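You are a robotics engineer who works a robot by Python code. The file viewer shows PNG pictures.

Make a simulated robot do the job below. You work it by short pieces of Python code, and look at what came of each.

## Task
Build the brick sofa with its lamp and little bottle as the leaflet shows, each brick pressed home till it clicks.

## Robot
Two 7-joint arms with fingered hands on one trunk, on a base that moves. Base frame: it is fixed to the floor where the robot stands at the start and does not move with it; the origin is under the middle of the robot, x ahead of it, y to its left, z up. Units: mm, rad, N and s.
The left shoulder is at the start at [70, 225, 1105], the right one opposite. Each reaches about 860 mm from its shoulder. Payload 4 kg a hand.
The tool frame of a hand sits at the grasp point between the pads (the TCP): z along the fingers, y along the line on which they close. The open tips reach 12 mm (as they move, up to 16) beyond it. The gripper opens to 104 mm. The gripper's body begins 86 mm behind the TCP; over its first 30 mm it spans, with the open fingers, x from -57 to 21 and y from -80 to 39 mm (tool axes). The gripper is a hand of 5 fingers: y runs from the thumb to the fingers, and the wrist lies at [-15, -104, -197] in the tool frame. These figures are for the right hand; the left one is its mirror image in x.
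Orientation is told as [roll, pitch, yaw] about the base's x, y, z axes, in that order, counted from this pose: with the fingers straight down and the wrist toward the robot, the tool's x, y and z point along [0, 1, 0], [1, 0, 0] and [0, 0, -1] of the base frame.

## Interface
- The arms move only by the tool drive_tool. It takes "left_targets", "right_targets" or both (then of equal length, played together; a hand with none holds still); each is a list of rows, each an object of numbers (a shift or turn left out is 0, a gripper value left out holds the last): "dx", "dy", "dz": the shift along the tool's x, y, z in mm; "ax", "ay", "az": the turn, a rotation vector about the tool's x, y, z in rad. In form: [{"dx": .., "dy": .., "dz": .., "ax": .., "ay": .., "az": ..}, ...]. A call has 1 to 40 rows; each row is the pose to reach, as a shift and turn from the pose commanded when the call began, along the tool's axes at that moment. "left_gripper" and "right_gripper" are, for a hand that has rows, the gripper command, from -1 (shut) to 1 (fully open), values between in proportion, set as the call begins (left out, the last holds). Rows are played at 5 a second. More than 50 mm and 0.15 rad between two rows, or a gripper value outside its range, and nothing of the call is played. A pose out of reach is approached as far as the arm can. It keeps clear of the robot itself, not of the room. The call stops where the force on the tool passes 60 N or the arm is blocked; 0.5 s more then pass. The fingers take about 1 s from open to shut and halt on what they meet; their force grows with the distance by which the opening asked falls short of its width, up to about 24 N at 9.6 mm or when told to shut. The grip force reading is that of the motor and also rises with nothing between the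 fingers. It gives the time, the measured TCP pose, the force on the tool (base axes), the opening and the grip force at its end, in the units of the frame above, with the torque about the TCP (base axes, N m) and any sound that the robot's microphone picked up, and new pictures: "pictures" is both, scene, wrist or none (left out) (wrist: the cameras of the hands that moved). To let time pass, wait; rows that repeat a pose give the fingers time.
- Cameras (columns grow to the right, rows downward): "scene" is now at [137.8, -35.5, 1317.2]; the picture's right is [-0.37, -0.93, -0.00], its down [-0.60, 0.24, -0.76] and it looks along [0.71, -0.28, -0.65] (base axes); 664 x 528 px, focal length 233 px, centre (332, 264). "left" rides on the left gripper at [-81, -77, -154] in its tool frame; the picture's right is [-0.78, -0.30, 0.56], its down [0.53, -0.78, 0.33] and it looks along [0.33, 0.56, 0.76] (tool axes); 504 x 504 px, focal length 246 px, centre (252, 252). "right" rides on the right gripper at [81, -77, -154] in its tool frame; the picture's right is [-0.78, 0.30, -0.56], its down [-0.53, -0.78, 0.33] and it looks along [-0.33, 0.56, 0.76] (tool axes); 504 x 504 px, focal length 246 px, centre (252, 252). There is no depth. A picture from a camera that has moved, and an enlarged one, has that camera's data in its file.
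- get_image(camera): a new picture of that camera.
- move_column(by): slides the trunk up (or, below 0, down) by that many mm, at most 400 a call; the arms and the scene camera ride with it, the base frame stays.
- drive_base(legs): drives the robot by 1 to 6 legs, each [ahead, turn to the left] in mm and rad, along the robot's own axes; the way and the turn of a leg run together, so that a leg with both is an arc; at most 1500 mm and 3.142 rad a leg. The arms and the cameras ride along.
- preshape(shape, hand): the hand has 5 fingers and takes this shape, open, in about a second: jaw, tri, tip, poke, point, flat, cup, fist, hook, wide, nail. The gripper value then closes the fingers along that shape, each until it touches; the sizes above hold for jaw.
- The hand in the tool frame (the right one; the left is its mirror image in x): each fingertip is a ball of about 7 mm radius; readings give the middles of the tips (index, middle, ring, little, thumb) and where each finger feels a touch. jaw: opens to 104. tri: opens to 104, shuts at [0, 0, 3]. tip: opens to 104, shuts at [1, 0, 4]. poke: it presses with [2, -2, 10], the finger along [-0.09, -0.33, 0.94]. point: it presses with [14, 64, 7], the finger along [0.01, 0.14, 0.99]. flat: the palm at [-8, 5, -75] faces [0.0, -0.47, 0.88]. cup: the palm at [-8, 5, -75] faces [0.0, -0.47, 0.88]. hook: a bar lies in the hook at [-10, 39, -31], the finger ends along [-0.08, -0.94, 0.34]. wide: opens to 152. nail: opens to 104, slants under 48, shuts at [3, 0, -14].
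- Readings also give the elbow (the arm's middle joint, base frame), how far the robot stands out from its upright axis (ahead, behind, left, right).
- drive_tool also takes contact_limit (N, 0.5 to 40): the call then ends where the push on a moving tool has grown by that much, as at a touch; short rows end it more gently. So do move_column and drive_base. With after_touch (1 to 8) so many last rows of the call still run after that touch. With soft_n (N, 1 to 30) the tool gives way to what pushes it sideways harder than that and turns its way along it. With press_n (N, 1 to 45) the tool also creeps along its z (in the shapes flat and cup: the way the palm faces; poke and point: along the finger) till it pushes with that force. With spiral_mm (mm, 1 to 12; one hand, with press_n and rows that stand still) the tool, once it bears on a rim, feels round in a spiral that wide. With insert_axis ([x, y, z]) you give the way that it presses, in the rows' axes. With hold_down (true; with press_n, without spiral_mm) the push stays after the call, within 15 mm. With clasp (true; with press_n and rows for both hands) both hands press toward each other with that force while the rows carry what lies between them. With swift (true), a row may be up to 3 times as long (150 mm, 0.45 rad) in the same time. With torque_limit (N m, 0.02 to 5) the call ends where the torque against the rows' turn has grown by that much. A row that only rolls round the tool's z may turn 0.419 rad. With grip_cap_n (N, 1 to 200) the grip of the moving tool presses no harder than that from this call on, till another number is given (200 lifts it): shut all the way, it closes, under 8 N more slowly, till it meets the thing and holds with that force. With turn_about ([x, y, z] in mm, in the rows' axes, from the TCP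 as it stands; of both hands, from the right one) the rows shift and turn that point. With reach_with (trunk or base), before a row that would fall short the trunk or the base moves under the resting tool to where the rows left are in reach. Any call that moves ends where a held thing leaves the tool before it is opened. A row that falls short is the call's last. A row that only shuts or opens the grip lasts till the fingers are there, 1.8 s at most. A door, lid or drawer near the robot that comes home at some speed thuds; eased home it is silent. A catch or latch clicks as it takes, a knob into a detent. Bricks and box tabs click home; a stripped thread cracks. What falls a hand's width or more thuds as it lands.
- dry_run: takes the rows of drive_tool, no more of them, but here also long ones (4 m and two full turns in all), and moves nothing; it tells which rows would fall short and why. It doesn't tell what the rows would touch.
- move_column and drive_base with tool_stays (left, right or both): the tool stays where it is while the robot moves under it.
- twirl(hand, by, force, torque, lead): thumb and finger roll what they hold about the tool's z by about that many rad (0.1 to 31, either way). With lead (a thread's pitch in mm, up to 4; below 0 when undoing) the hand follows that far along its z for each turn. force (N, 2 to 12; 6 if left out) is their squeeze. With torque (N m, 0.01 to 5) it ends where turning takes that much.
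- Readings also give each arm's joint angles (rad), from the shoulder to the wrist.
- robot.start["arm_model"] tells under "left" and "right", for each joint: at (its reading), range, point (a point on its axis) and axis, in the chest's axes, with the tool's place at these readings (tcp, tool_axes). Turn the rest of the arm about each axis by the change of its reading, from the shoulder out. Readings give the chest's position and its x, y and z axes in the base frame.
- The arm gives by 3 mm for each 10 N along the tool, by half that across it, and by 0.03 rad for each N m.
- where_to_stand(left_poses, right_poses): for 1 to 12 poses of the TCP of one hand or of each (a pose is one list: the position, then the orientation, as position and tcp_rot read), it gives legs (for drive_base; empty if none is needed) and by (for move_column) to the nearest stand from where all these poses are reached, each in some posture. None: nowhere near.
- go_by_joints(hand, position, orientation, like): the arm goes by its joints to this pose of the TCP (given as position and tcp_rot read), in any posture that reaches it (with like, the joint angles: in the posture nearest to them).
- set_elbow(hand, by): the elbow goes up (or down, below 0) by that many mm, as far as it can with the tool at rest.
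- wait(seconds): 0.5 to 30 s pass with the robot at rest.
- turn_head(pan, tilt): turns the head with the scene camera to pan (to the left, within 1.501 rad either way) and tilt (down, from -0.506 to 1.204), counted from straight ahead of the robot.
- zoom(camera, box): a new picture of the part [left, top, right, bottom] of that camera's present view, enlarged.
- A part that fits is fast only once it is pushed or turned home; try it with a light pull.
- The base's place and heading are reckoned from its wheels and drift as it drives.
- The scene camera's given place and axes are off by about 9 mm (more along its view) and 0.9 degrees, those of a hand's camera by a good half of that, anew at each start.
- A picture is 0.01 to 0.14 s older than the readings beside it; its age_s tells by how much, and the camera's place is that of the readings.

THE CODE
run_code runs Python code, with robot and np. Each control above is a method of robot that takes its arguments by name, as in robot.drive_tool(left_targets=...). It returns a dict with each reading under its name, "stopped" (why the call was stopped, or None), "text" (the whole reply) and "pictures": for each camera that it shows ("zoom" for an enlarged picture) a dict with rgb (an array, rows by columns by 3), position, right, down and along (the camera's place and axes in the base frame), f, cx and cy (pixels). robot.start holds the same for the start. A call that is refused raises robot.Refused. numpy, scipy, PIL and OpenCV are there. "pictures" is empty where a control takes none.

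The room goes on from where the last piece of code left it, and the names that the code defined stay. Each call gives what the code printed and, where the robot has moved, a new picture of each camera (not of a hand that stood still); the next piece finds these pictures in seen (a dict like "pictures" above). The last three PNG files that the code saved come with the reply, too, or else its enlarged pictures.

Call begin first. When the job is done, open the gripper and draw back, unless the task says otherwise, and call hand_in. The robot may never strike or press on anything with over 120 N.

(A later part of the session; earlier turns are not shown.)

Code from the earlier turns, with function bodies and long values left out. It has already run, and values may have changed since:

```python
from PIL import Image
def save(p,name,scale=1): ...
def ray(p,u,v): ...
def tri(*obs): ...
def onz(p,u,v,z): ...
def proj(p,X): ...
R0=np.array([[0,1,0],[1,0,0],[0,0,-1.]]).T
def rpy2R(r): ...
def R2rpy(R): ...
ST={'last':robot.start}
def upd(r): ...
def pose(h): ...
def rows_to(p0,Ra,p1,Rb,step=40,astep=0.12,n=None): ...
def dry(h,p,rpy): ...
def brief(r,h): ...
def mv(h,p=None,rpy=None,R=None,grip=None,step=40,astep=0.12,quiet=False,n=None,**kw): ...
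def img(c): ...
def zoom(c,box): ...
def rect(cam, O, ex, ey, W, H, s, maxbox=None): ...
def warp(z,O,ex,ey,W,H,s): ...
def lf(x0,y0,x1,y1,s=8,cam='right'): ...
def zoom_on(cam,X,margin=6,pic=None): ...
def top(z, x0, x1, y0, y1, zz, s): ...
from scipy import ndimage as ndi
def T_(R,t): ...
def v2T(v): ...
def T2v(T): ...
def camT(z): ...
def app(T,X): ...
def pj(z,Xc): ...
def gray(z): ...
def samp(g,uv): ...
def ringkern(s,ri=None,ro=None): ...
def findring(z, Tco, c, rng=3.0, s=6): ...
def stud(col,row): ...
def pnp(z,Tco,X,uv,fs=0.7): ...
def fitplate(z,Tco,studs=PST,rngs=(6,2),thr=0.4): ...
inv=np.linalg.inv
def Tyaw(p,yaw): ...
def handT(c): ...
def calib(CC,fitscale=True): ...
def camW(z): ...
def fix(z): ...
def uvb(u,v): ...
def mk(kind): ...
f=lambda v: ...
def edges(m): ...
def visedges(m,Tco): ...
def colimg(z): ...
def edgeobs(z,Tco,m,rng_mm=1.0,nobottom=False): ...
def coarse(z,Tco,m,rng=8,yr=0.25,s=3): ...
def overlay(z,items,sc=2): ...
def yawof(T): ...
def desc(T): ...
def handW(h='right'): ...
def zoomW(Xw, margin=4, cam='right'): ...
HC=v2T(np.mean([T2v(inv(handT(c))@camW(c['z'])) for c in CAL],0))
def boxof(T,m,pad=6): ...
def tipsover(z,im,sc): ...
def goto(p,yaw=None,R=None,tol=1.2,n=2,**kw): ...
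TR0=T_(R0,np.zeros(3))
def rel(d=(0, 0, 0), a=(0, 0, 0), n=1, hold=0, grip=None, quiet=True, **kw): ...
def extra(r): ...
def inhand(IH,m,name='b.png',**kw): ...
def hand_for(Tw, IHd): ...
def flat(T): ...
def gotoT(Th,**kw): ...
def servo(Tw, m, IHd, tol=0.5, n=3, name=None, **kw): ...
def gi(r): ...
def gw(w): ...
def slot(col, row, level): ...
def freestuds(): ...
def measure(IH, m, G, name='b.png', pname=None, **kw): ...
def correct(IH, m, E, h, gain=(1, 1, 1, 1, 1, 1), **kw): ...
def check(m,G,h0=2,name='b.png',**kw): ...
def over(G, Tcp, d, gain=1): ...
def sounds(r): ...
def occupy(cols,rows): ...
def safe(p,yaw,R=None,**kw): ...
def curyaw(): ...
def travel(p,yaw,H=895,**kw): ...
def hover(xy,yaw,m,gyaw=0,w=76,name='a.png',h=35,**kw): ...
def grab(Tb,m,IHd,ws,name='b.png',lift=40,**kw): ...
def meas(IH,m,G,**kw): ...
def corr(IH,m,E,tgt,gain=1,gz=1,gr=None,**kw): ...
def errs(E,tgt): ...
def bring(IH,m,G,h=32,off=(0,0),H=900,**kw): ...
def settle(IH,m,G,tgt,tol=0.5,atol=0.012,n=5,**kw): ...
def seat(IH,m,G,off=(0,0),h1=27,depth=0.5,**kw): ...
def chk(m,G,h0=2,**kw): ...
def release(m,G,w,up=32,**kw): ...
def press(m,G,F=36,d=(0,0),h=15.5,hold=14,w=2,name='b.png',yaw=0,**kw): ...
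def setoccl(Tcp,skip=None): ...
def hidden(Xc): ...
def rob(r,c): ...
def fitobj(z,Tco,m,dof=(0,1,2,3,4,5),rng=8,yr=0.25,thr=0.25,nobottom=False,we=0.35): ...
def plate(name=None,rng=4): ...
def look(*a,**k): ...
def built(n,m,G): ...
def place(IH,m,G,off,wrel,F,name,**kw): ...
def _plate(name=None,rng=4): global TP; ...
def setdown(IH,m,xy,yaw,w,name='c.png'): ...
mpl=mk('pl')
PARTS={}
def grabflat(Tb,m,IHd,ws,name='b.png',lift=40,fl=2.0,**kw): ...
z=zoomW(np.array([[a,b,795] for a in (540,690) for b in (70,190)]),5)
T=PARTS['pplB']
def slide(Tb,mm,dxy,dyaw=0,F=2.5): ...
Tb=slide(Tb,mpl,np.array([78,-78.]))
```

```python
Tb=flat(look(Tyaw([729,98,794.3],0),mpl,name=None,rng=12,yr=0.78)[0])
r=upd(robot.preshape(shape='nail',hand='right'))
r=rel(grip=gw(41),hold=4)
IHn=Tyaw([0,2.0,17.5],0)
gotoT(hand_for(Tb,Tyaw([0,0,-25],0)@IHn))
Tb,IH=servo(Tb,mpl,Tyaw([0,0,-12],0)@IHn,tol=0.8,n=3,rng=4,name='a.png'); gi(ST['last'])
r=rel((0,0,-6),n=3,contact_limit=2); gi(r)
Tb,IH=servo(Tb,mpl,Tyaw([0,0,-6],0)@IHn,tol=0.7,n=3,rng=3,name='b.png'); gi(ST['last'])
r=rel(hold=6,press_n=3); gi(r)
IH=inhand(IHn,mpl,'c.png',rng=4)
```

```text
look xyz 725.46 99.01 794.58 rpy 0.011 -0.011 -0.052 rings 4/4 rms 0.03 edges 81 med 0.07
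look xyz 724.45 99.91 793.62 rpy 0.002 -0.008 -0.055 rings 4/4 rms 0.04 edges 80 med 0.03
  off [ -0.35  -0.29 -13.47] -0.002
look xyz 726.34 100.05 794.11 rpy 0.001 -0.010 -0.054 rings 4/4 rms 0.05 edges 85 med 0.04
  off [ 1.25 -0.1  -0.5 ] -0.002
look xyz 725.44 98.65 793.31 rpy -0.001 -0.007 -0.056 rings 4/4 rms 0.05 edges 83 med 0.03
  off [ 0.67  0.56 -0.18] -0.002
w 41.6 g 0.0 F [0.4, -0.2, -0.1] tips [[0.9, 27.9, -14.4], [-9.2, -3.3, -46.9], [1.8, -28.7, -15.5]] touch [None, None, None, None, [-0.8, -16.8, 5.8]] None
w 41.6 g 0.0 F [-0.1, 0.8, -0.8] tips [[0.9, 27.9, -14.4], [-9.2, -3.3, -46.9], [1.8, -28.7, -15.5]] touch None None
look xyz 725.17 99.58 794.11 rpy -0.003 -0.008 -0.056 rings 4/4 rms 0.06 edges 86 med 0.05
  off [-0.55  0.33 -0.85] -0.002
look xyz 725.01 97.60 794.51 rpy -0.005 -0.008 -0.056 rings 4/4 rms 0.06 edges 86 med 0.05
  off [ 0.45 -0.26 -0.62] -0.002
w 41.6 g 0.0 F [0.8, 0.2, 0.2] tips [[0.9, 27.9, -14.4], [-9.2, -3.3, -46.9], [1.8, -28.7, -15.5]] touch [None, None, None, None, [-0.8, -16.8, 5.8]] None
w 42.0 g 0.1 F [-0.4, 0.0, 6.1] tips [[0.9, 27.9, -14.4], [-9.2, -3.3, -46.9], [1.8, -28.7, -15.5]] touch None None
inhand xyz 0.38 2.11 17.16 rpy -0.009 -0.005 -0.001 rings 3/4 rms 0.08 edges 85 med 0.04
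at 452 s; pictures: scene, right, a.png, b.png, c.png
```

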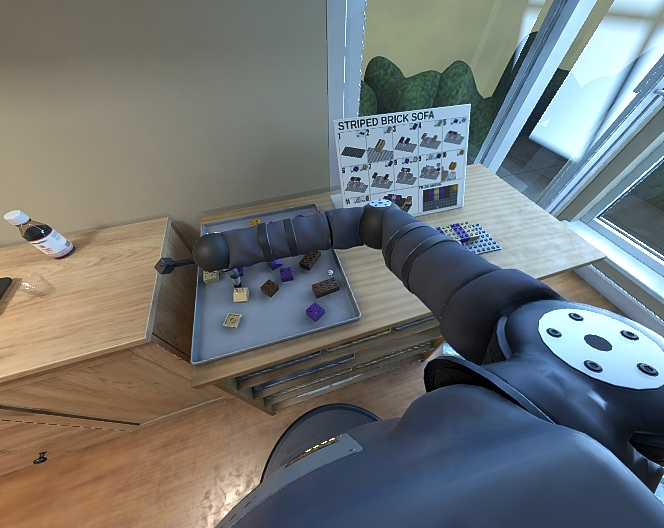

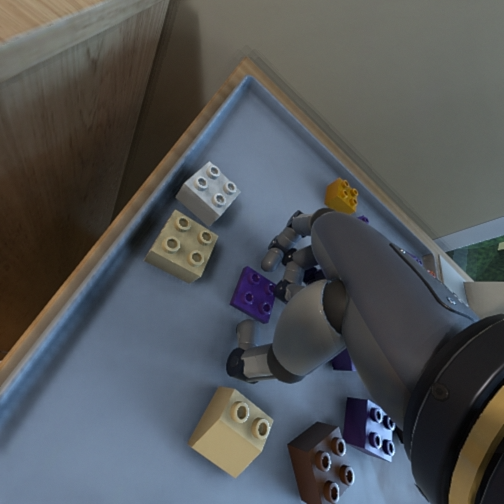

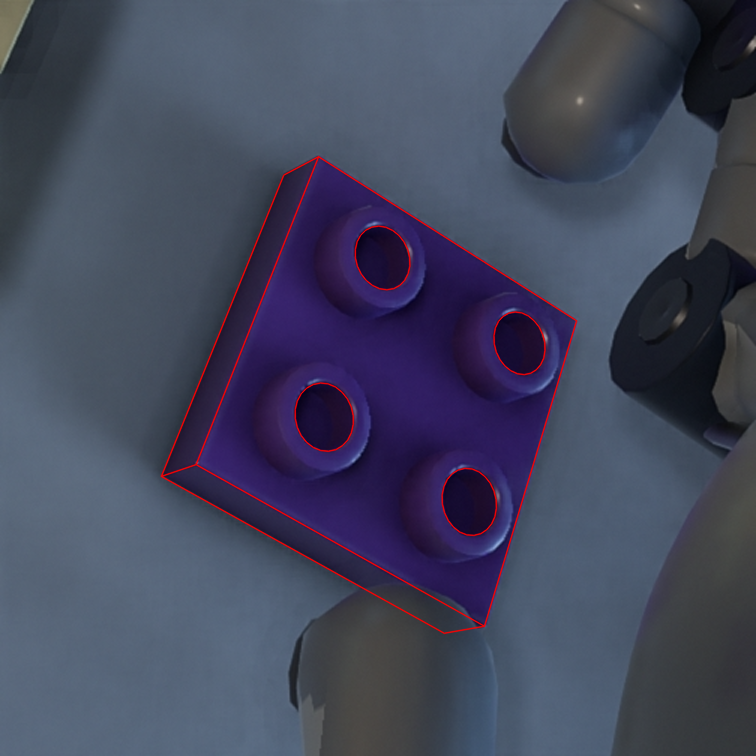

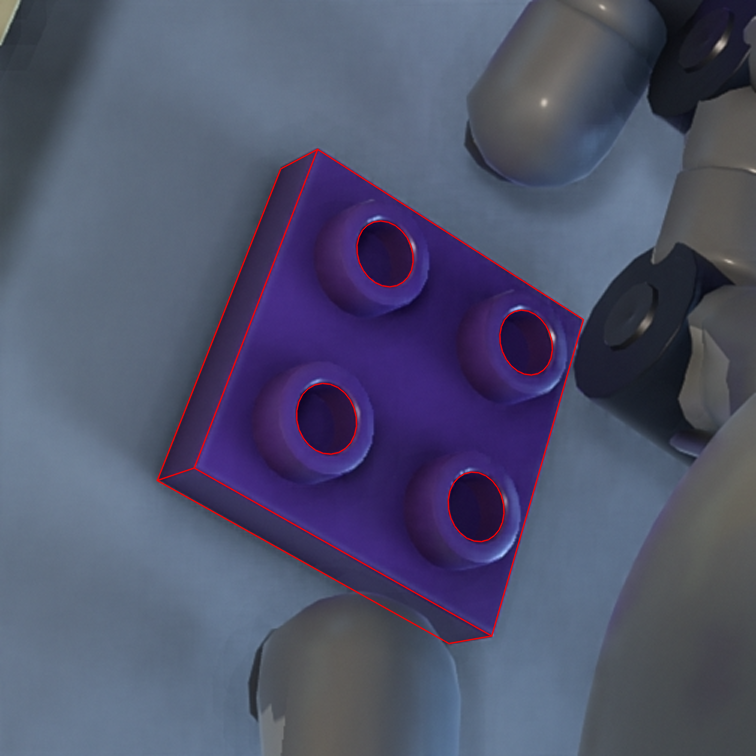

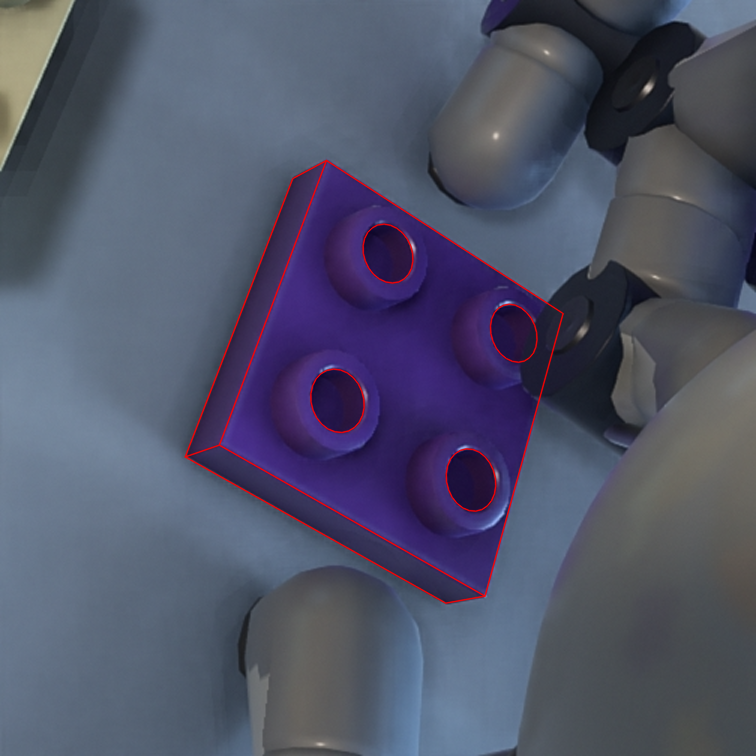

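```python
for i,w in enumerate((32,28,24.5)):
    r=rel(grip=gw(w),hold=4,grip_cap_n=5,press_n=3); gi(r)
    IH=inhand(IH,mpl,'abc'[i]+'.png',rng=4)
    if r['right_grip_force']>2.5: break
```

```text
right p [725.3, 96.9, 777.9] rpy [0.005, 0.002, -0.051] F [-0.5, -0.1, 1.1] w 28.2 g 5.2 stop stopped in row 2 (right hand): the held thing left the tool; the commanded pose is now the measured one {}
w 28.2 g 5.2 F [-0.5, -0.1, 1.1] tips [[2.2, 20.0, -15.4], [-9.1, -1.5, -57.3], [0.5, -21.0, -15.5]] touch [[-1.9, 16.0, -8.4], None, None, None, [-1.5, -16.0, -8.6]] stopped in row 2 (right hand): the held thing left the tool; the commanded pose is now the measured one
inhand xyz 0.28 1.79 17.71 rpy -0.007 -0.003 0.007 rings 4/4 rms 0.05 edges 75 med 0.06
at 453 s; pictures: scene, right, a.png
```

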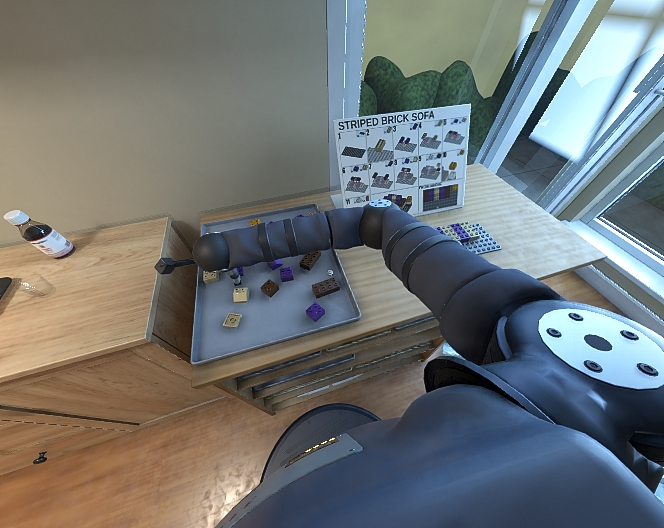

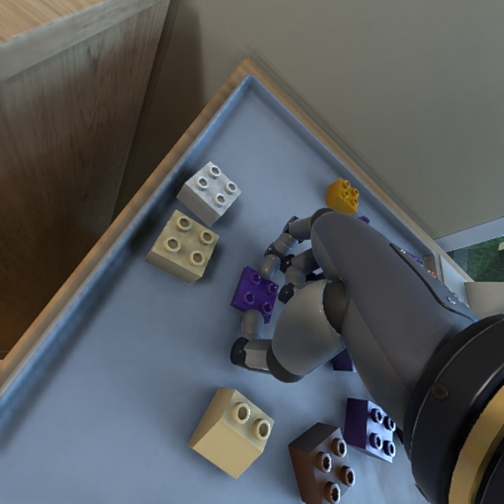

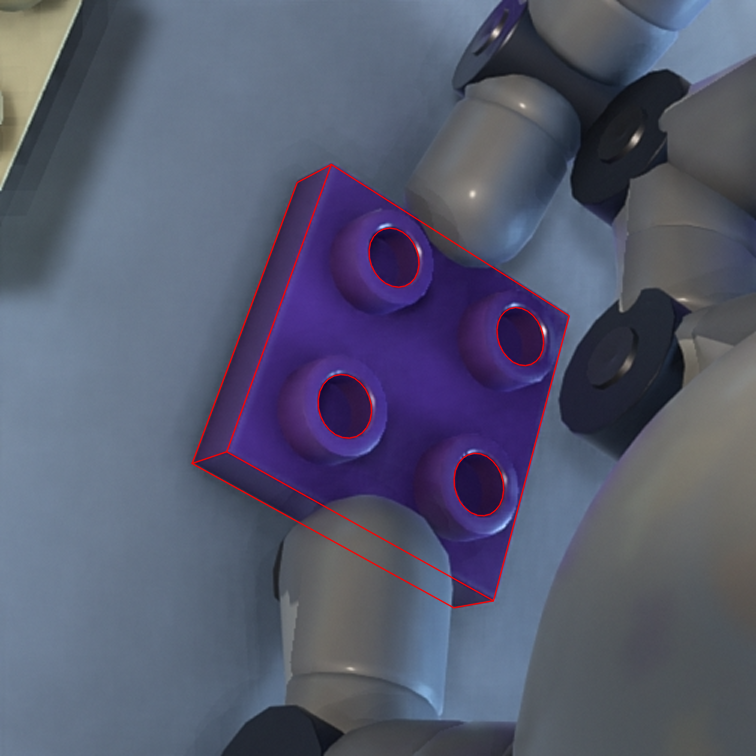

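```python
r=rel((0,0,8),n=2); gi(r)
IH=inhand(IH,mpl,'a.png',rng=3)
r=rel((0,0,24),n=3); gi(r)
IH=inhand(IH,mpl,'b.png',rng=3)
r=upd(robot.wait(seconds=2)); gi(r)
IH=inhand(IH,mpl,'c.png',rng=3)
```

```text
right p [725.2, 97.0, 783.2] rpy [0.005, 0.0, -0.051] F [-0.8, -0.9, -0.6] w 31.7 g 0.0 stop stopped in row 2 (right hand): the held thing left the tool; the commanded pose is now the measured one {}
w 31.7 g 0.0 F [-0.8, -0.9, -0.6] tips [[2.4, 22.7, -13.9], [-9.2, -3.7, -46.9], [2.4, -24.3, -14.7]] touch None stopped in row 2 (right hand): the held thing left the tool; the commanded pose is now the measured one
inhand xyz 0.33 2.52 11.09 rpy -0.005 -0.006 -0.004 rings 4/4 rms 0.05 edges 76 med 0.04
w 32.7 g 0.1 F [0.9, 0.3, -0.3] tips [[2.0, 23.5, -14.4], [-9.2, -3.7, -46.9], [2.4, -24.3, -14.7]] touch None None
inhand xyz 0.60 6.03 13.15 rpy -0.049 0.007 -0.225 rings 0/4 rms -1.00 edges 10 med 0.07
w 32.7 g 0.1 F [-0.5, 0.2, -0.8] tips [[2.0, 23.5, -14.4], [-9.2, -3.7, -46.9], [2.4, -24.3, -14.7]] touch None None
inhand xyz -0.15 6.17 14.36 rpy -0.063 0.031 -0.261 rings 0/4 rms -1.00 edges 12 med 0.05
at 457 s; pictures: scene, right, a.png, b.png, c.png
```

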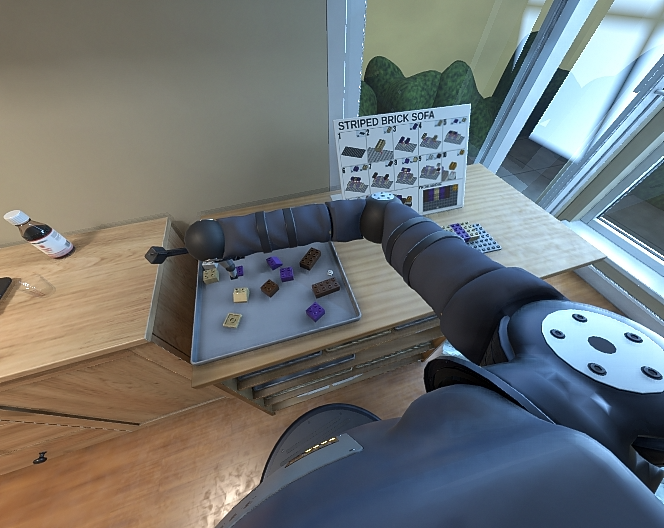

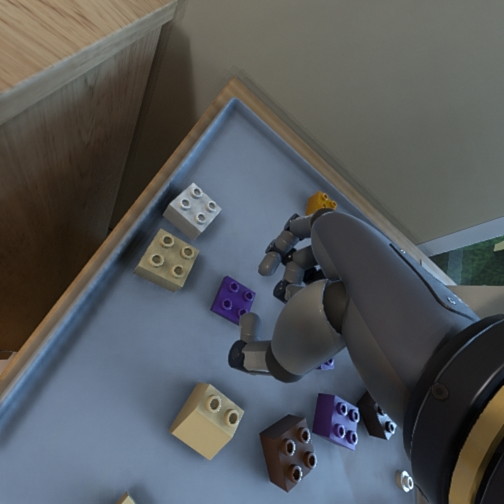

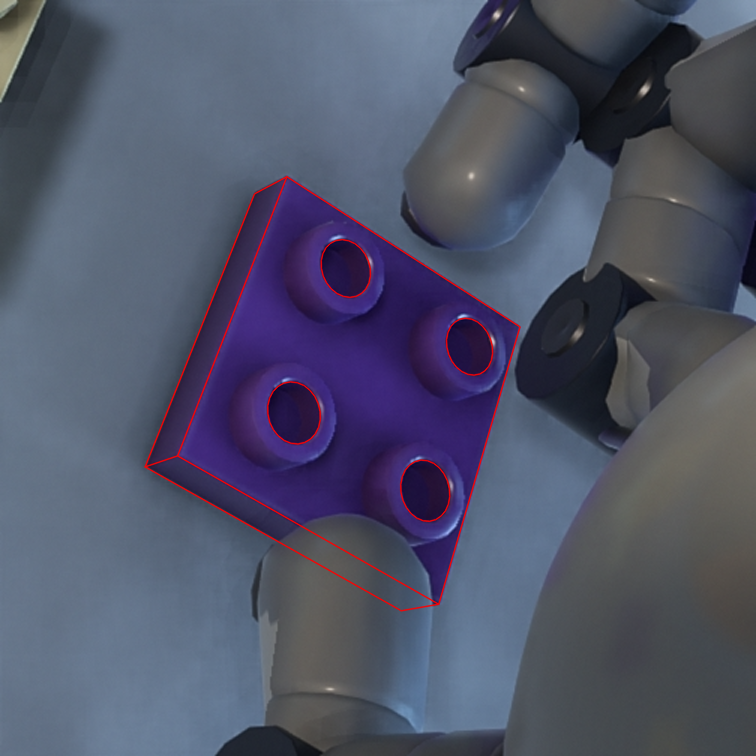

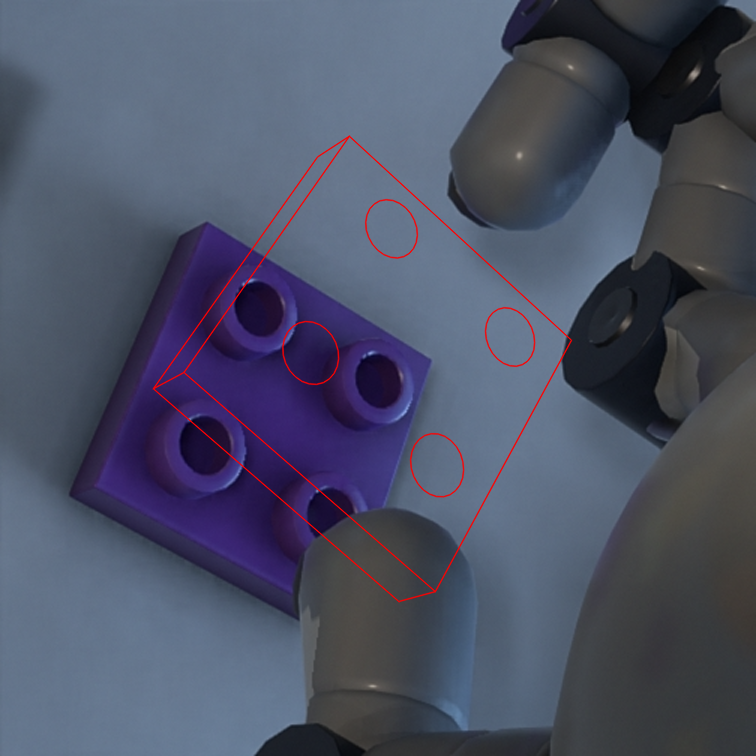

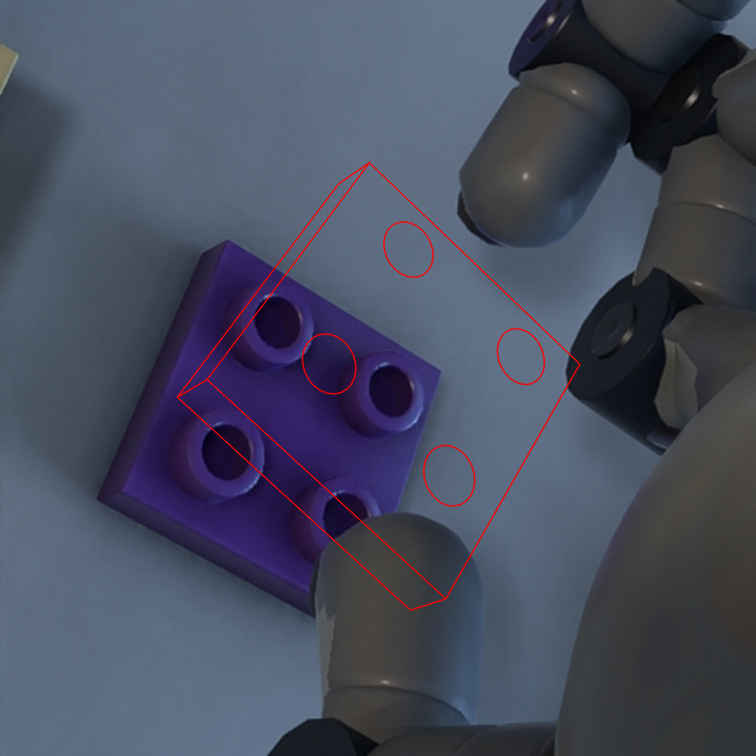

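```python
def grabnail(Tb,mm,IHn,wopen,wshut,cap=5,**kw):
    r=rel(grip=gw(wopen),hold=4,grip_cap_n=200)
    gotoT(hand_for(Tb,Tyaw([0,0,-14],0)@IHn))
    Tb,IH=servo(Tb,mm,Tyaw([0,0,-12],0)@IHn,tol=1.0,n=3,rng=4,**kw)
    r=rel(IH[:3,3]-IHn[:3,3]+[0,0,4],n=3,contact_limit=2)
    if r['stopped']: raise RuntimeError('touched')
    Tb,IH=servo(flat(Tb),mm,Tyaw([0,0,-4],0)@IHn,tol=0.7,n=3,rng=3,**kw)
    r=rel(hold=6,press_n=3); gi(r)
    r=rel(grip=gw(wshut),hold=5,grip_cap_n=cap,press_n=3); gi(r)
    kw.setdefault('rng',3)
    IH=inhand(IHn,mm,'a.png',**kw)
    r=rel((0,0,8),n=2); gi(r)
    IH=inhand(IH,mm,'b.png',**kw)
    return IH
Tb=flat(look(Tb,mpl,name=None)[0])
IH=grabnail(Tb,mpl,Tyaw([0,2.0,17.5],0),40,23)
```

```text
look xyz 725.86 98.44 794.25 rpy 0.002 -0.008 -0.054 rings 4/4 rms 0.04 edges 83 med 0.02
look xyz 725.25 99.20 794.70 rpy -0.001 -0.010 -0.056 rings 4/4 rms 0.05 edges 79 med 0.03
  off [ 0.07  0.78 -2.13] -0.003
look xyz 724.98 99.67 793.58 rpy -0.003 -0.009 -0.056 rings 4/4 rms 0.05 edges 84 med 0.03
  off [1.05 0.29 0.49] 0.005
look xyz 725.55 98.91 793.99 rpy -0.001 -0.009 -0.055 rings 4/4 rms 0.04 edges 78 med 0.03
  off [-1.3  -0.18  0.56] -0.004
look xyz 726.22 98.12 793.92 rpy -0.004 -0.008 -0.056 rings 4/4 rms 0.06 edges 83 med 0.04
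  off [ 0.15 -0.15 -0.75] -0.004
look xyz 725.52 99.17 794.50 rpy -0.003 -0.008 -0.056 rings 4/4 rms 0.06 edges 82 med 0.06
  off [-0.85 -0.03  0.38] -0.003
look xyz 724.88 98.53 794.67 rpy -0.003 -0.007 -0.055 rings 4/4 rms 0.06 edges 87 med 0.06
  off [ 0.36  0.52 -0.46] 0.005
w 41.1 g 0.0 F [1.1, -1.0, 2.9] tips [[1.1, 27.2, -13.7], [-9.2, -3.7, -46.9], [0.9, -28.3, -14.8]] touch [[5.1, 23.2, -6.5], None, None, None, None] None
w 23.5 g 1.6 F [0.1, 0.0, 4.1] tips [[1.4, 18.6, -13.8], [-9.3, -4.2, -55.5], [1.7, -20.3, -16.2]] touch [[-1.4, 13.8, -8.4], None, None, None, [2.9, -17.1, -11.1]] None
inhand xyz -0.62 3.87 16.29 rpy 0.002 -0.004 -0.043 rings 4/4 rms 0.06 edges 71 med 0.06
w 22.5 g 1.3 F [0.1, 0.0, -0.9] tips [[2.6, 18.3, -13.7], [-8.3, -4.6, -52.0], [2.3, -19.4, -15.8]] touch [[-1.3, 13.4, -8.6], None, None, None, [1.6, -16.8, -9.3]] None
inhand xyz -1.10 3.88 15.96 rpy 0.022 0.001 -0.037 rings 4/4 rms 0.05 edges 65 med 0.06
at 470 s; pictures: scene, right, a.png, b.png
```

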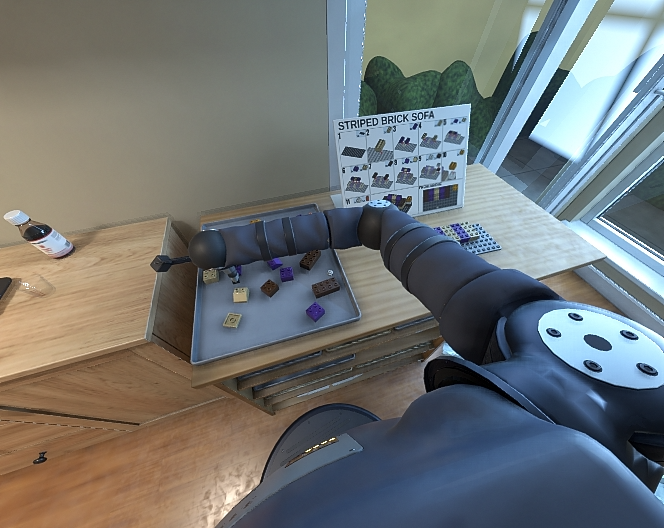

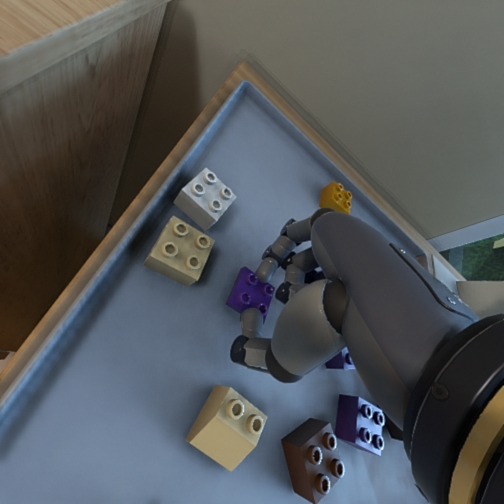

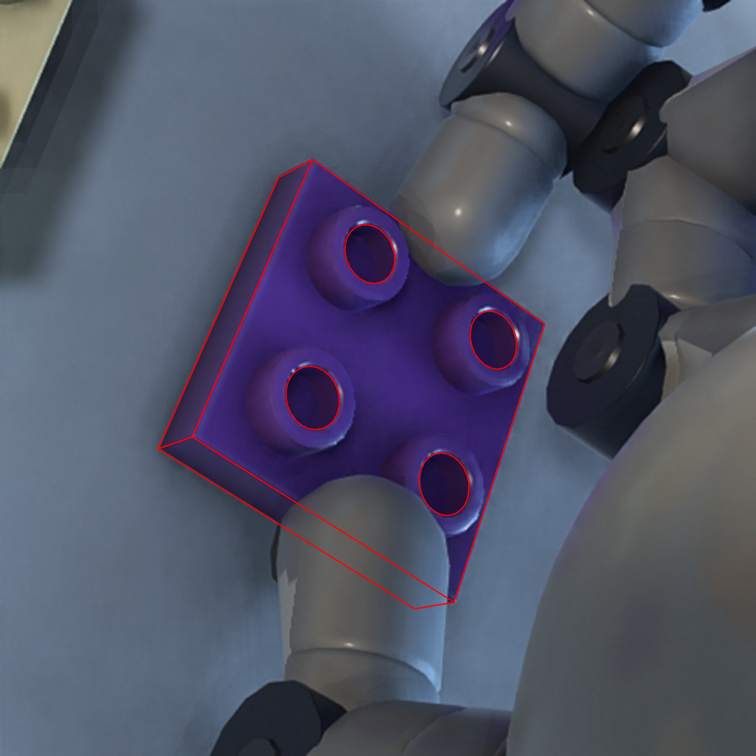

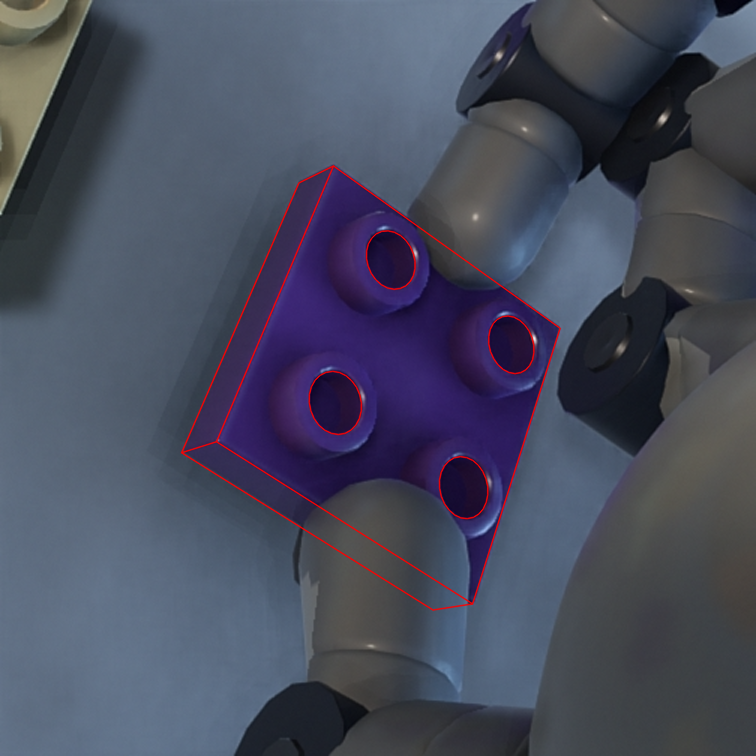

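```python
r=rel((0,0,20),n=3); gi(r)
r=upd(robot.wait(seconds=3)); gi(r)
IH2=inhand(IH,mpl,'a.png',rng=3)
assert np.abs(IH2[:3,3]-IH[:3,3]).max()<1.5
IH=IH2
G=slot(3.5,3.5,25.6)
IH=bring(IH,mpl,G,h=20); gi(ST['last'])
IH,E,ok=settle(IH,mpl,G,[0,0,9],tol=0.7)
```

```text
w 22.9 g 0.7 F [-0.3, 0.3, 0.1] tips [[3.4, 16.8, -13.9], [-7.3, -3.7, -50.4], [2.4, -20.4, -15.9]] touch [[0.0, 14.2, -7.7], None, None, None, [2.3, -16.7, -9.4]] None
w 22.9 g 0.8 F [-0.9, -0.6, 0.3] tips [[2.3, 17.5, -13.6], [-7.5, -3.9, -48.2], [2.4, -20.4, -15.9]] touch [[-0.3, 13.4, -7.1], None, None, None, [2.7, -17.6, -10.1]] None
inhand xyz -0.90 3.63 14.88 rpy 0.033 0.111 -0.063 rings 3/4 rms 0.06 edges 61 med 0.04
err(bottom) xyz -0.13 -0.23 31.34 rpy 0.014 0.112 0.014 | IH xyz -0.56 4.04 15.30 rpy 0.015 0.113 -0.056 | rings 3/4 rms 0.04 edges 69 med 0.07 | plate 37 0.04
w 22.6 g 0.5 F [0.1, -0.6, -0.5] tips [[3.4, 16.6, -14.3], [-7.5, -3.2, -48.3], [2.4, -20.4, -15.9]] touch [[1.2, 14.1, -7.3], None, None, None, [4.0, -16.7, -9.3]] None
err(bottom) xyz -0.06 -0.13 20.33 rpy -0.000 0.005 -0.000 | IH xyz -0.54 4.03 15.27 rpy 0.013 0.116 -0.055 | rings 3/4 rms 0.03 edges 71 med 0.05 | plate 38 0.05
err(bottom) xyz -0.54 1.04 11.54 rpy -0.003 -0.002 -0.002 | IH xyz -0.60 4.09 15.42 rpy 0.012 0.117 -0.056 | rings 3/4 rms 0.03 edges 71 med 0.05 | plate 38 0.07
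err(bottom) xyz 0.21 -0.19 9.42 rpy -0.004 -0.004 -0.002 | IH xyz -0.62 4.08 15.45 rpy 0.012 0.115 -0.056 | rings 3/4 rms 0.03 edges 72 med 0.06 | plate 38 0.07
at 485 s; pictures: scene, right, a.png, b.png
```

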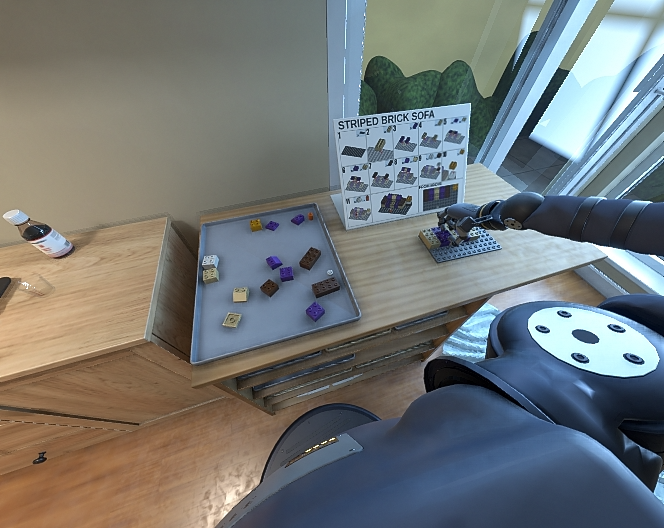

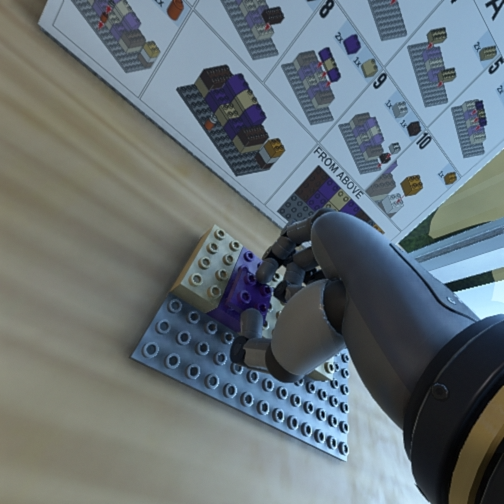

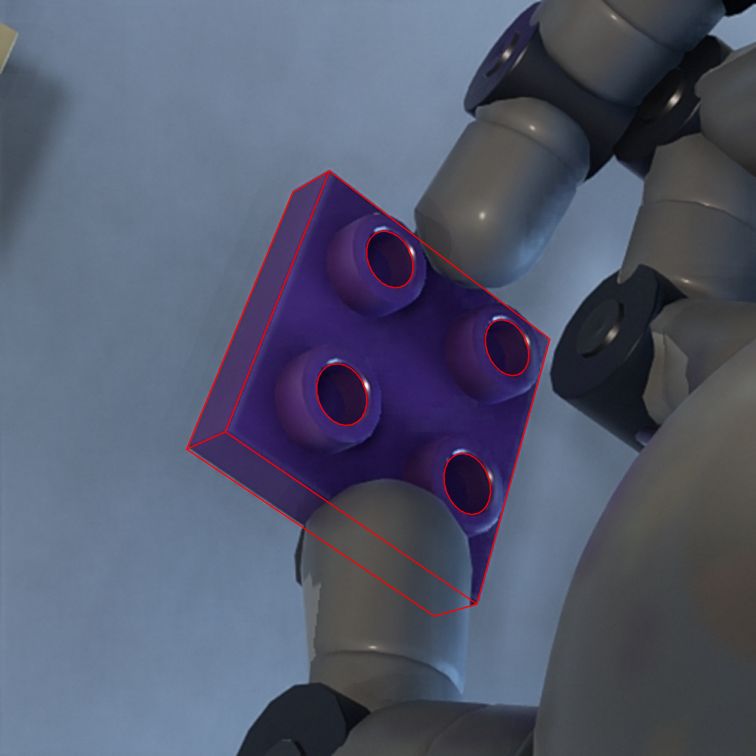

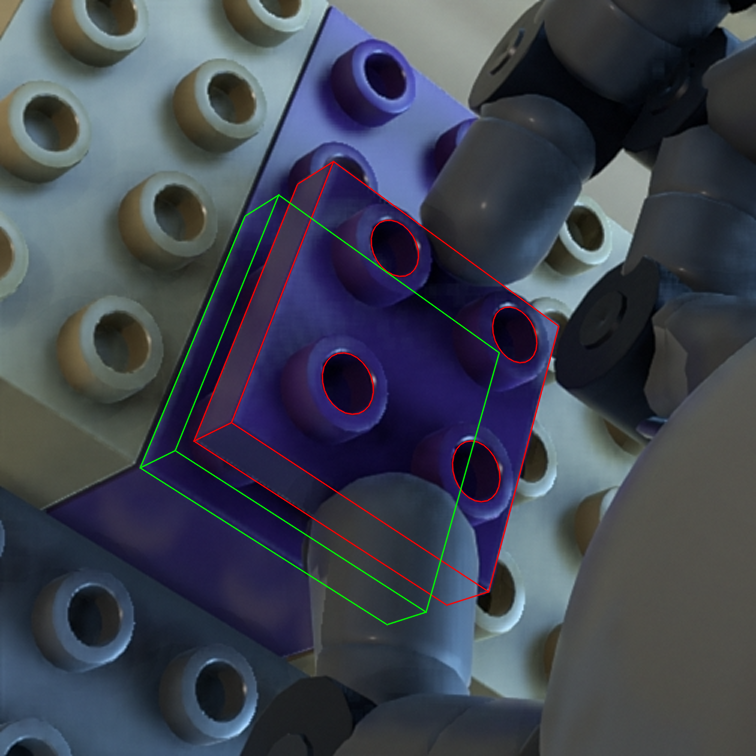

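```python
def lower(IH,mm,G,hs=(6,),zt=3.0,tol=0.5,**kw):
    for h in hs: IH,E,ok=settle(IH,mm,G,[0,0,h],tol=tol,atol=0.025,**kw)
    assert errs(E,[0,0,0])[0]<0.9
    for i in range(3):
        r=corr(IH,mm,E,[0,0,zt],gain=0.5,gr=0.3,n=3,contact_limit=2.5)
        IH,E,Tcp=meas(IH,mm,G,**kw)
        if E[2,3]<4.2 or r['stopped']: break
    gi(r); return IH,E
IH,E=lower(IH,mpl,G)
```

```text
err(bottom) xyz 0.23 -0.18 9.48 rpy -0.004 -0.004 -0.002 | IH xyz -0.62 4.08 15.45 rpy 0.011 0.115 -0.056 | rings 3/4 rms 0.03 edges 72 med 0.06 | plate 38 0.08
err(bottom) xyz 0.43 0.83 7.36 rpy -0.001 0.005 -0.003 | IH xyz -0.60 4.07 15.42 rpy 0.012 0.116 -0.057 | rings 3/4 rms 0.04 edges 72 med 0.06 | plate 37 0.06
err(bottom) xyz -0.92 0.12 6.39 rpy -0.001 0.005 -0.005 | IH xyz -0.70 4.14 15.59 rpy 0.012 0.116 -0.059 | rings 4/4 rms 0.05 edges 68 med 0.06 | plate 36 0.08
err(bottom) xyz -0.49 0.40 7.23 rpy 0.004 -0.009 0.008 | IH xyz -0.61 4.12 15.51 rpy 0.011 0.112 -0.055 | rings 3/4 rms 0.04 edges 72 med 0.06 | plate 37 0.08
err(bottom) xyz -0.27 0.29 4.13 rpy -0.018 0.004 0.002 | IH xyz -0.53 4.01 15.66 rpy -0.012 0.126 -0.061 | rings 4/4 rms 0.06 edges 69 med 0.06 | plate 37 0.07
w 22.8 g 0.8 F [0.2, -0.3, 0.2] tips [[3.4, 16.6, -14.3], [-7.5, -3.2, -48.3], [2.4, -20.4, -15.9]] touch [[1.0, 14.0, -9.5], None, None, None, [3.5, -16.9, -11.2]] None
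at 490 s; pictures: scene, right, b.png
```

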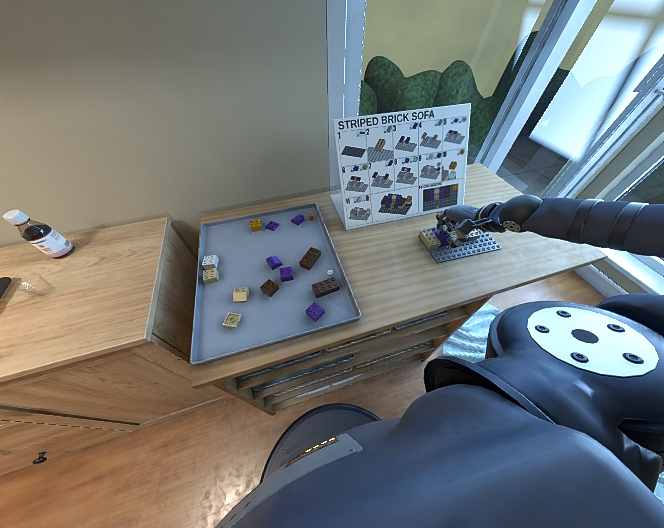

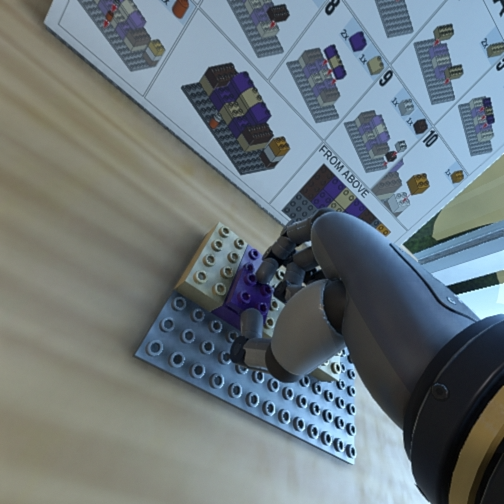

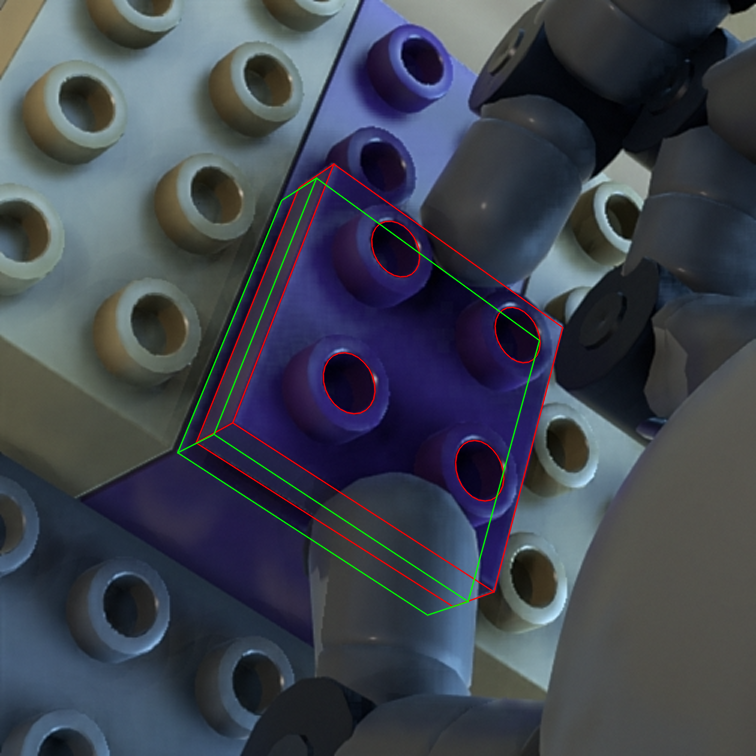

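```python
r=rel((0,0,-0.7)); 
E,Tcp=release(mpl,G,36,up=50,name='a.png')
assert errs(E,[0,0,3.5])[0]<0.8 and E[2,3]<4.6
r=upd(robot.preshape(shape='tri',hand='right')); r=rel(grip=gw(2),hold=4,grip_cap_n=200)
if press(mpl,G,F=24): built('purpl',mpl,G)
```

```text
check xyz -0.29 0.30 4.49 rpy -0.030 0.058 0.001 | rings 4/4 rms 0.03 edges 96 med 0.05 | plate 34 0.05
w 0.0 g 22.4 F [1.4, -2.6, 22.3] tips [[10.1, -0.2, 3.4], [-9.5, -3.4, 0.0], [1.9, 1.8, -0.3]] touch None None
SOUND ['heard: click']
check xyz -0.02 0.15 0.45 rpy 0.002 -0.006 0.001 | rings 4/4 rms 0.03 edges 78 med 0.05 | plate 33 0.05
CLICK xyz 622.35 -537.23 789.10 rpy 0.000 0.000 -0.101
at 511 s; pictures: scene, right, a.png, b.png
```

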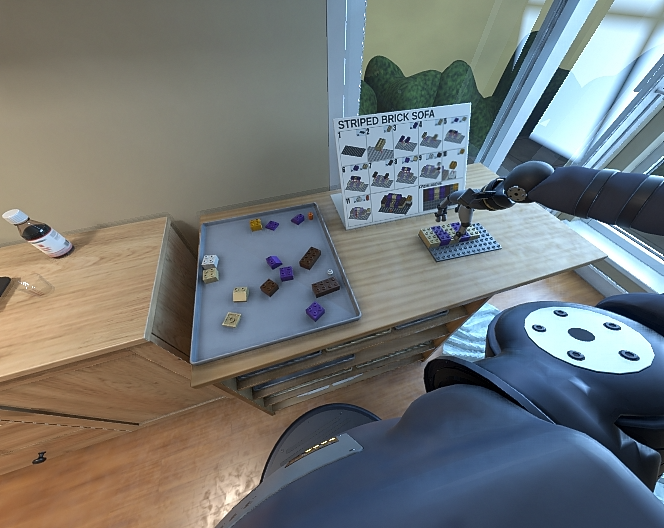

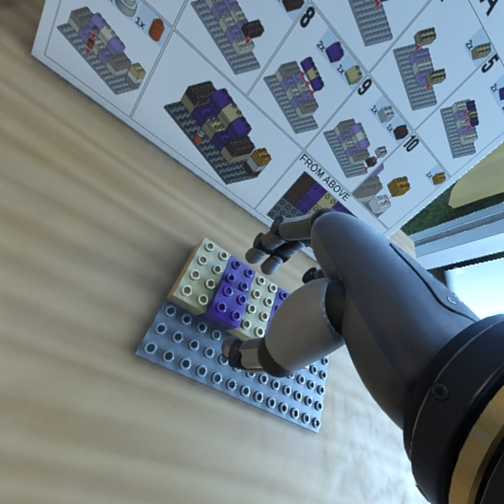

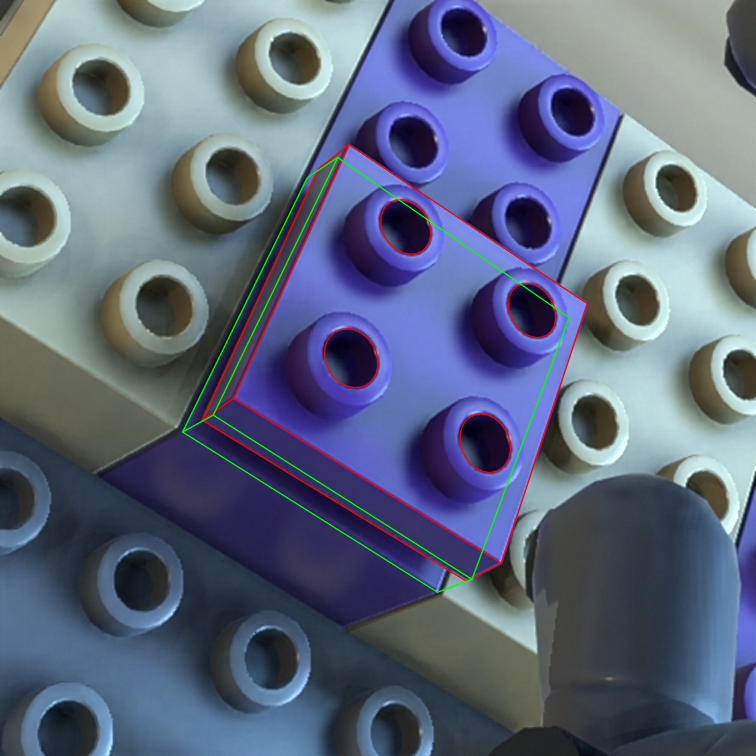

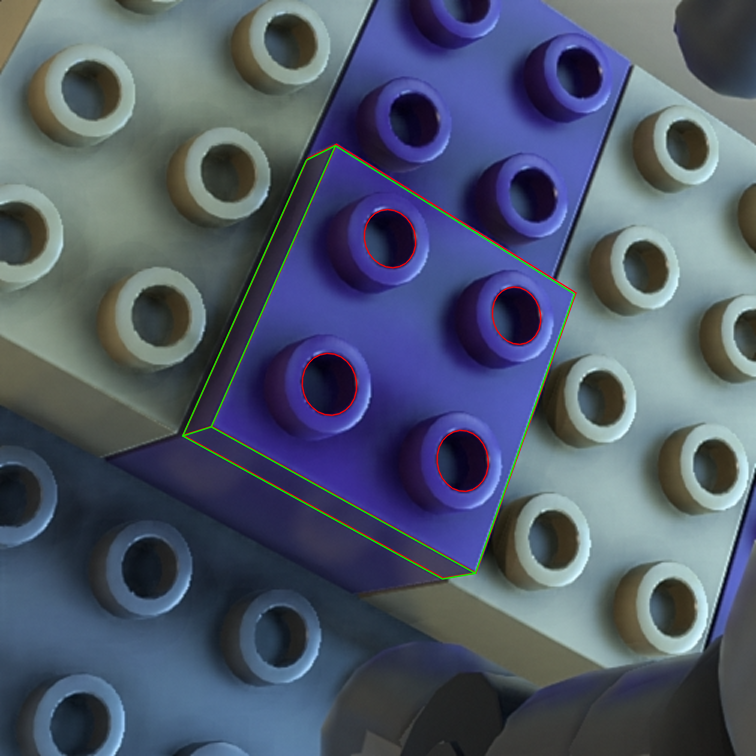

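```python
mup=dict(mpl,studs=np.zeros((0,3)))
FLIP=Tyaw([0,0,-10.6],0)@v2T(np.array([0,0,0,np.pi,0,0]))   # frame of the flipped plate under its upper face
def gradmag(z):
    if 'gm' not in z: z['gm']=np.sqrt(sum(np.gradient(c,axis=0)**2+np.gradient(c,axis=1)**2 for c in colimg(z)))
    return z['gm']
def edgesearch(z,Tco,mm,rng=4,yr=0.1,step=0.5,axes=(0,1),rax=5):
    Q=np.vstack([A+np.outer(np.linspace(.05,.95,14),B-A) for A,B in visedges(mm,Tco)]); g=ndi.gaussian_filter(np.minimum(gradmag(z),0.12),1.0); best=(-1,)
    d=np.arange(-rng,rng+.01,step); D=np.zeros((len(d)**2,3)); D[:,axes[0]]=np.repeat(d,len(d)); D[:,axes[1]]=np.tile(d,len(d))
    for a in np.arange(-yr,yr+1e-6,0.025):
        v=np.zeros(6);v[rax]=a; Qa=app(v2T(v),Q); s=np.nanmean(samp(g,pj(z,app(Tco,Qa[None]+D[:,None]))),1); i=np.nanargmax(s)
        if s[i]>best[0]: v[:3]=D[i]; best=(s[i],v)
    return Tco@v2T(best[1])
def lookup(Tf,name='a.png',rng=4,dof=(0,1,2,5)):
    upd(robot.wait(seconds=0.5)); setoccl(None)
    z=zoomW(boxof(Tf@FLIP,mup,10)); Tco=edgesearch(z,inv(camW(z))@Tf@FLIP,mup,rng)
    Tco,info=fitobj(z,Tco,mup,dof=dof,rng=0,we=1)
    Tw=camW(z)@Tco@inv(FLIP); IH=TR0@HC@Tco@inv(FLIP); print('up',desc(Tw),'| IH',desc(IH),info)
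    if name: Image.fromarray(overlay(z,[(Tco,mup,(255,0,0))],1.5)).save(name)
    return Tw,IH
travel([545,-340,900],0)
for p,a in [([545,-340,790],[0.75,0,0]),([545,-340,800],[-0.82,0,0]),([600,-320,790],[0.75,0,0.4]),([600,-320,800],[-0.82,0,0.4])]:
    print(p,a,dry('right',p,a)['text'])
travel([581.6,118.5,835],1.064,grip=gw(42))
Tu,IHu=lookup(Tyaw([581.6,118.5,794.4],1.064))
```

```text
short [ 551.  -346.4  895.9] [ 545. -340.  900.] ['right hand out of reach, approached as far as the arm can: row 1 (row 1: joint 4 at its end (1 is at the shoulder); short by 9.0 mm and 0.0 rad)']
short [ 550.9 -346.5  895.9] [ 545. -340.  900.] ['right hand out of reach, approached as far as the arm can: row 1 (row 1: joint 4 at its end (1 is at the shoulder); short by 9.0 mm and 0.017 rad)']
short [ 550.2 -346.6  896.1] [ 545. -340.  900.] ['right hand out of reach, approached as far as the arm can: row 1 (row 1: joint 4 at its end (1 is at the shoulder); short by 9.0 mm and 0.017 rad)']
Traceback (most recent call last):
  File "code57", line 21, in <module>
    travel([545,-340,900],0)
    ~~~~~~^^^^^^^^^^^^^^^^^^
  File "code34", line 25, in travel
    return safe(p,yaw,**kw)
  File "code34", line 15, in safe
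    raise RuntimeError('not reached')
RuntimeError: not reached
at 514 s; pictures: scene, right
```

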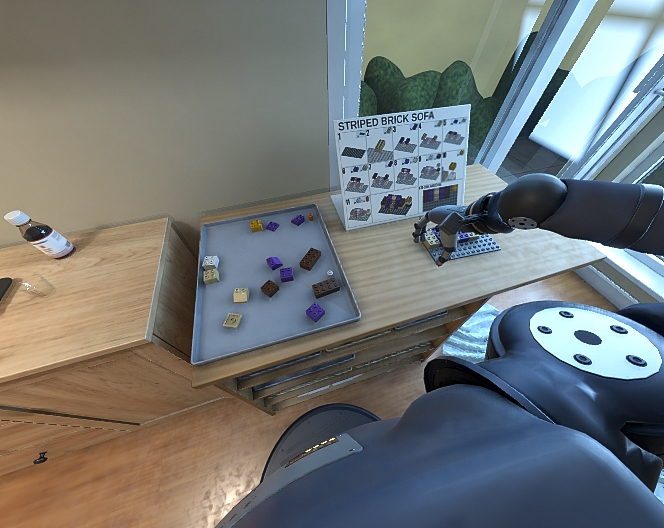

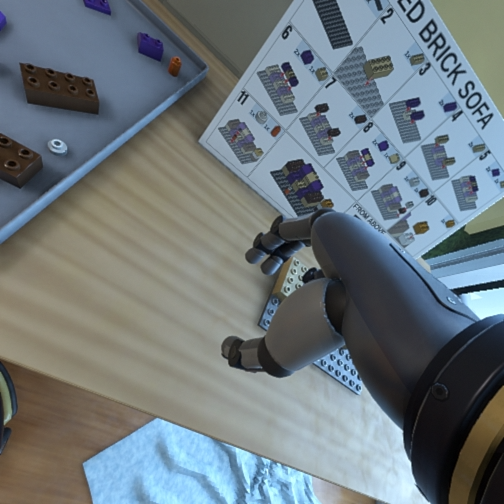

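```python
r=mv('right',[630,-340,890],[0,0,0.3])
for yaw in (0,0.5,1.0,1.4):
  for p in ([620,-310],[560,-340]):
    for z_,ro in ((790,0.75),(800,-0.82),(830,0)):
        t=dry('right',[*p,z_],[ro,0,yaw])['text'].split('\n')[0]; print(yaw,p,ro,t[:130])
```

```text
right p [628.9, -338.2, 890.2] rpy [-0.007, -0.005, 0.306] F [-1.0, 0.1, 0.6] w 58.7 g 0.0 stop None {}
0 [620, -310] 0.75 every row is in reach
0 [620, -310] -0.82 every row is in reach
0 [620, -310] 0 every row is in reach
0 [560, -340] 0.75 every row is in reach
0 [560, -340] -0.82 right hand would fall short: row 3, 4 (row 3: joint 4 at its end (1 is at the shoulder); short by 20.0 mm and 0.14 rad; another po
0 [560, -340] 0 every row is in reach
0.5 [620, -310] 0.75 every row is in reach
0.5 [620, -310] -0.82 every row is in reach
0.5 [620, -310] 0 every row is in reach
0.5 [560, -340] 0.75 every row is in reach
0.5 [560, -340] -0.82 right hand would fall short: row 3, 4 (row 3: joint 4 at its end (1 is at the shoulder); short by 25.0 mm and 0.175 rad; the last 
0.5 [560, -340] 0 every row is in reach
1.0 [620, -310] 0.75 every row is in reach
1.0 [620, -310] -0.82 every row is in reach
1.0 [620, -310] 0 every row is in reach
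1.0 [560, -340] 0.75 every row is in reach
1.0 [560, -340] -0.82 every row is in reach
1.0 [560, -340] 0 every row is in reach
1.4 [620, -310] 0.75 every row is in reach
1.4 [620, -310] -0.82 every row is in reach
1.4 [620, -310] 0 every row is in reach
1.4 [560, -340] 0.75 every row is in reach
1.4 [560, -340] -0.82 every row is in reach
1.4 [560, -340] 0 every row is in reach
at 515 s; pictures: scene, right
```

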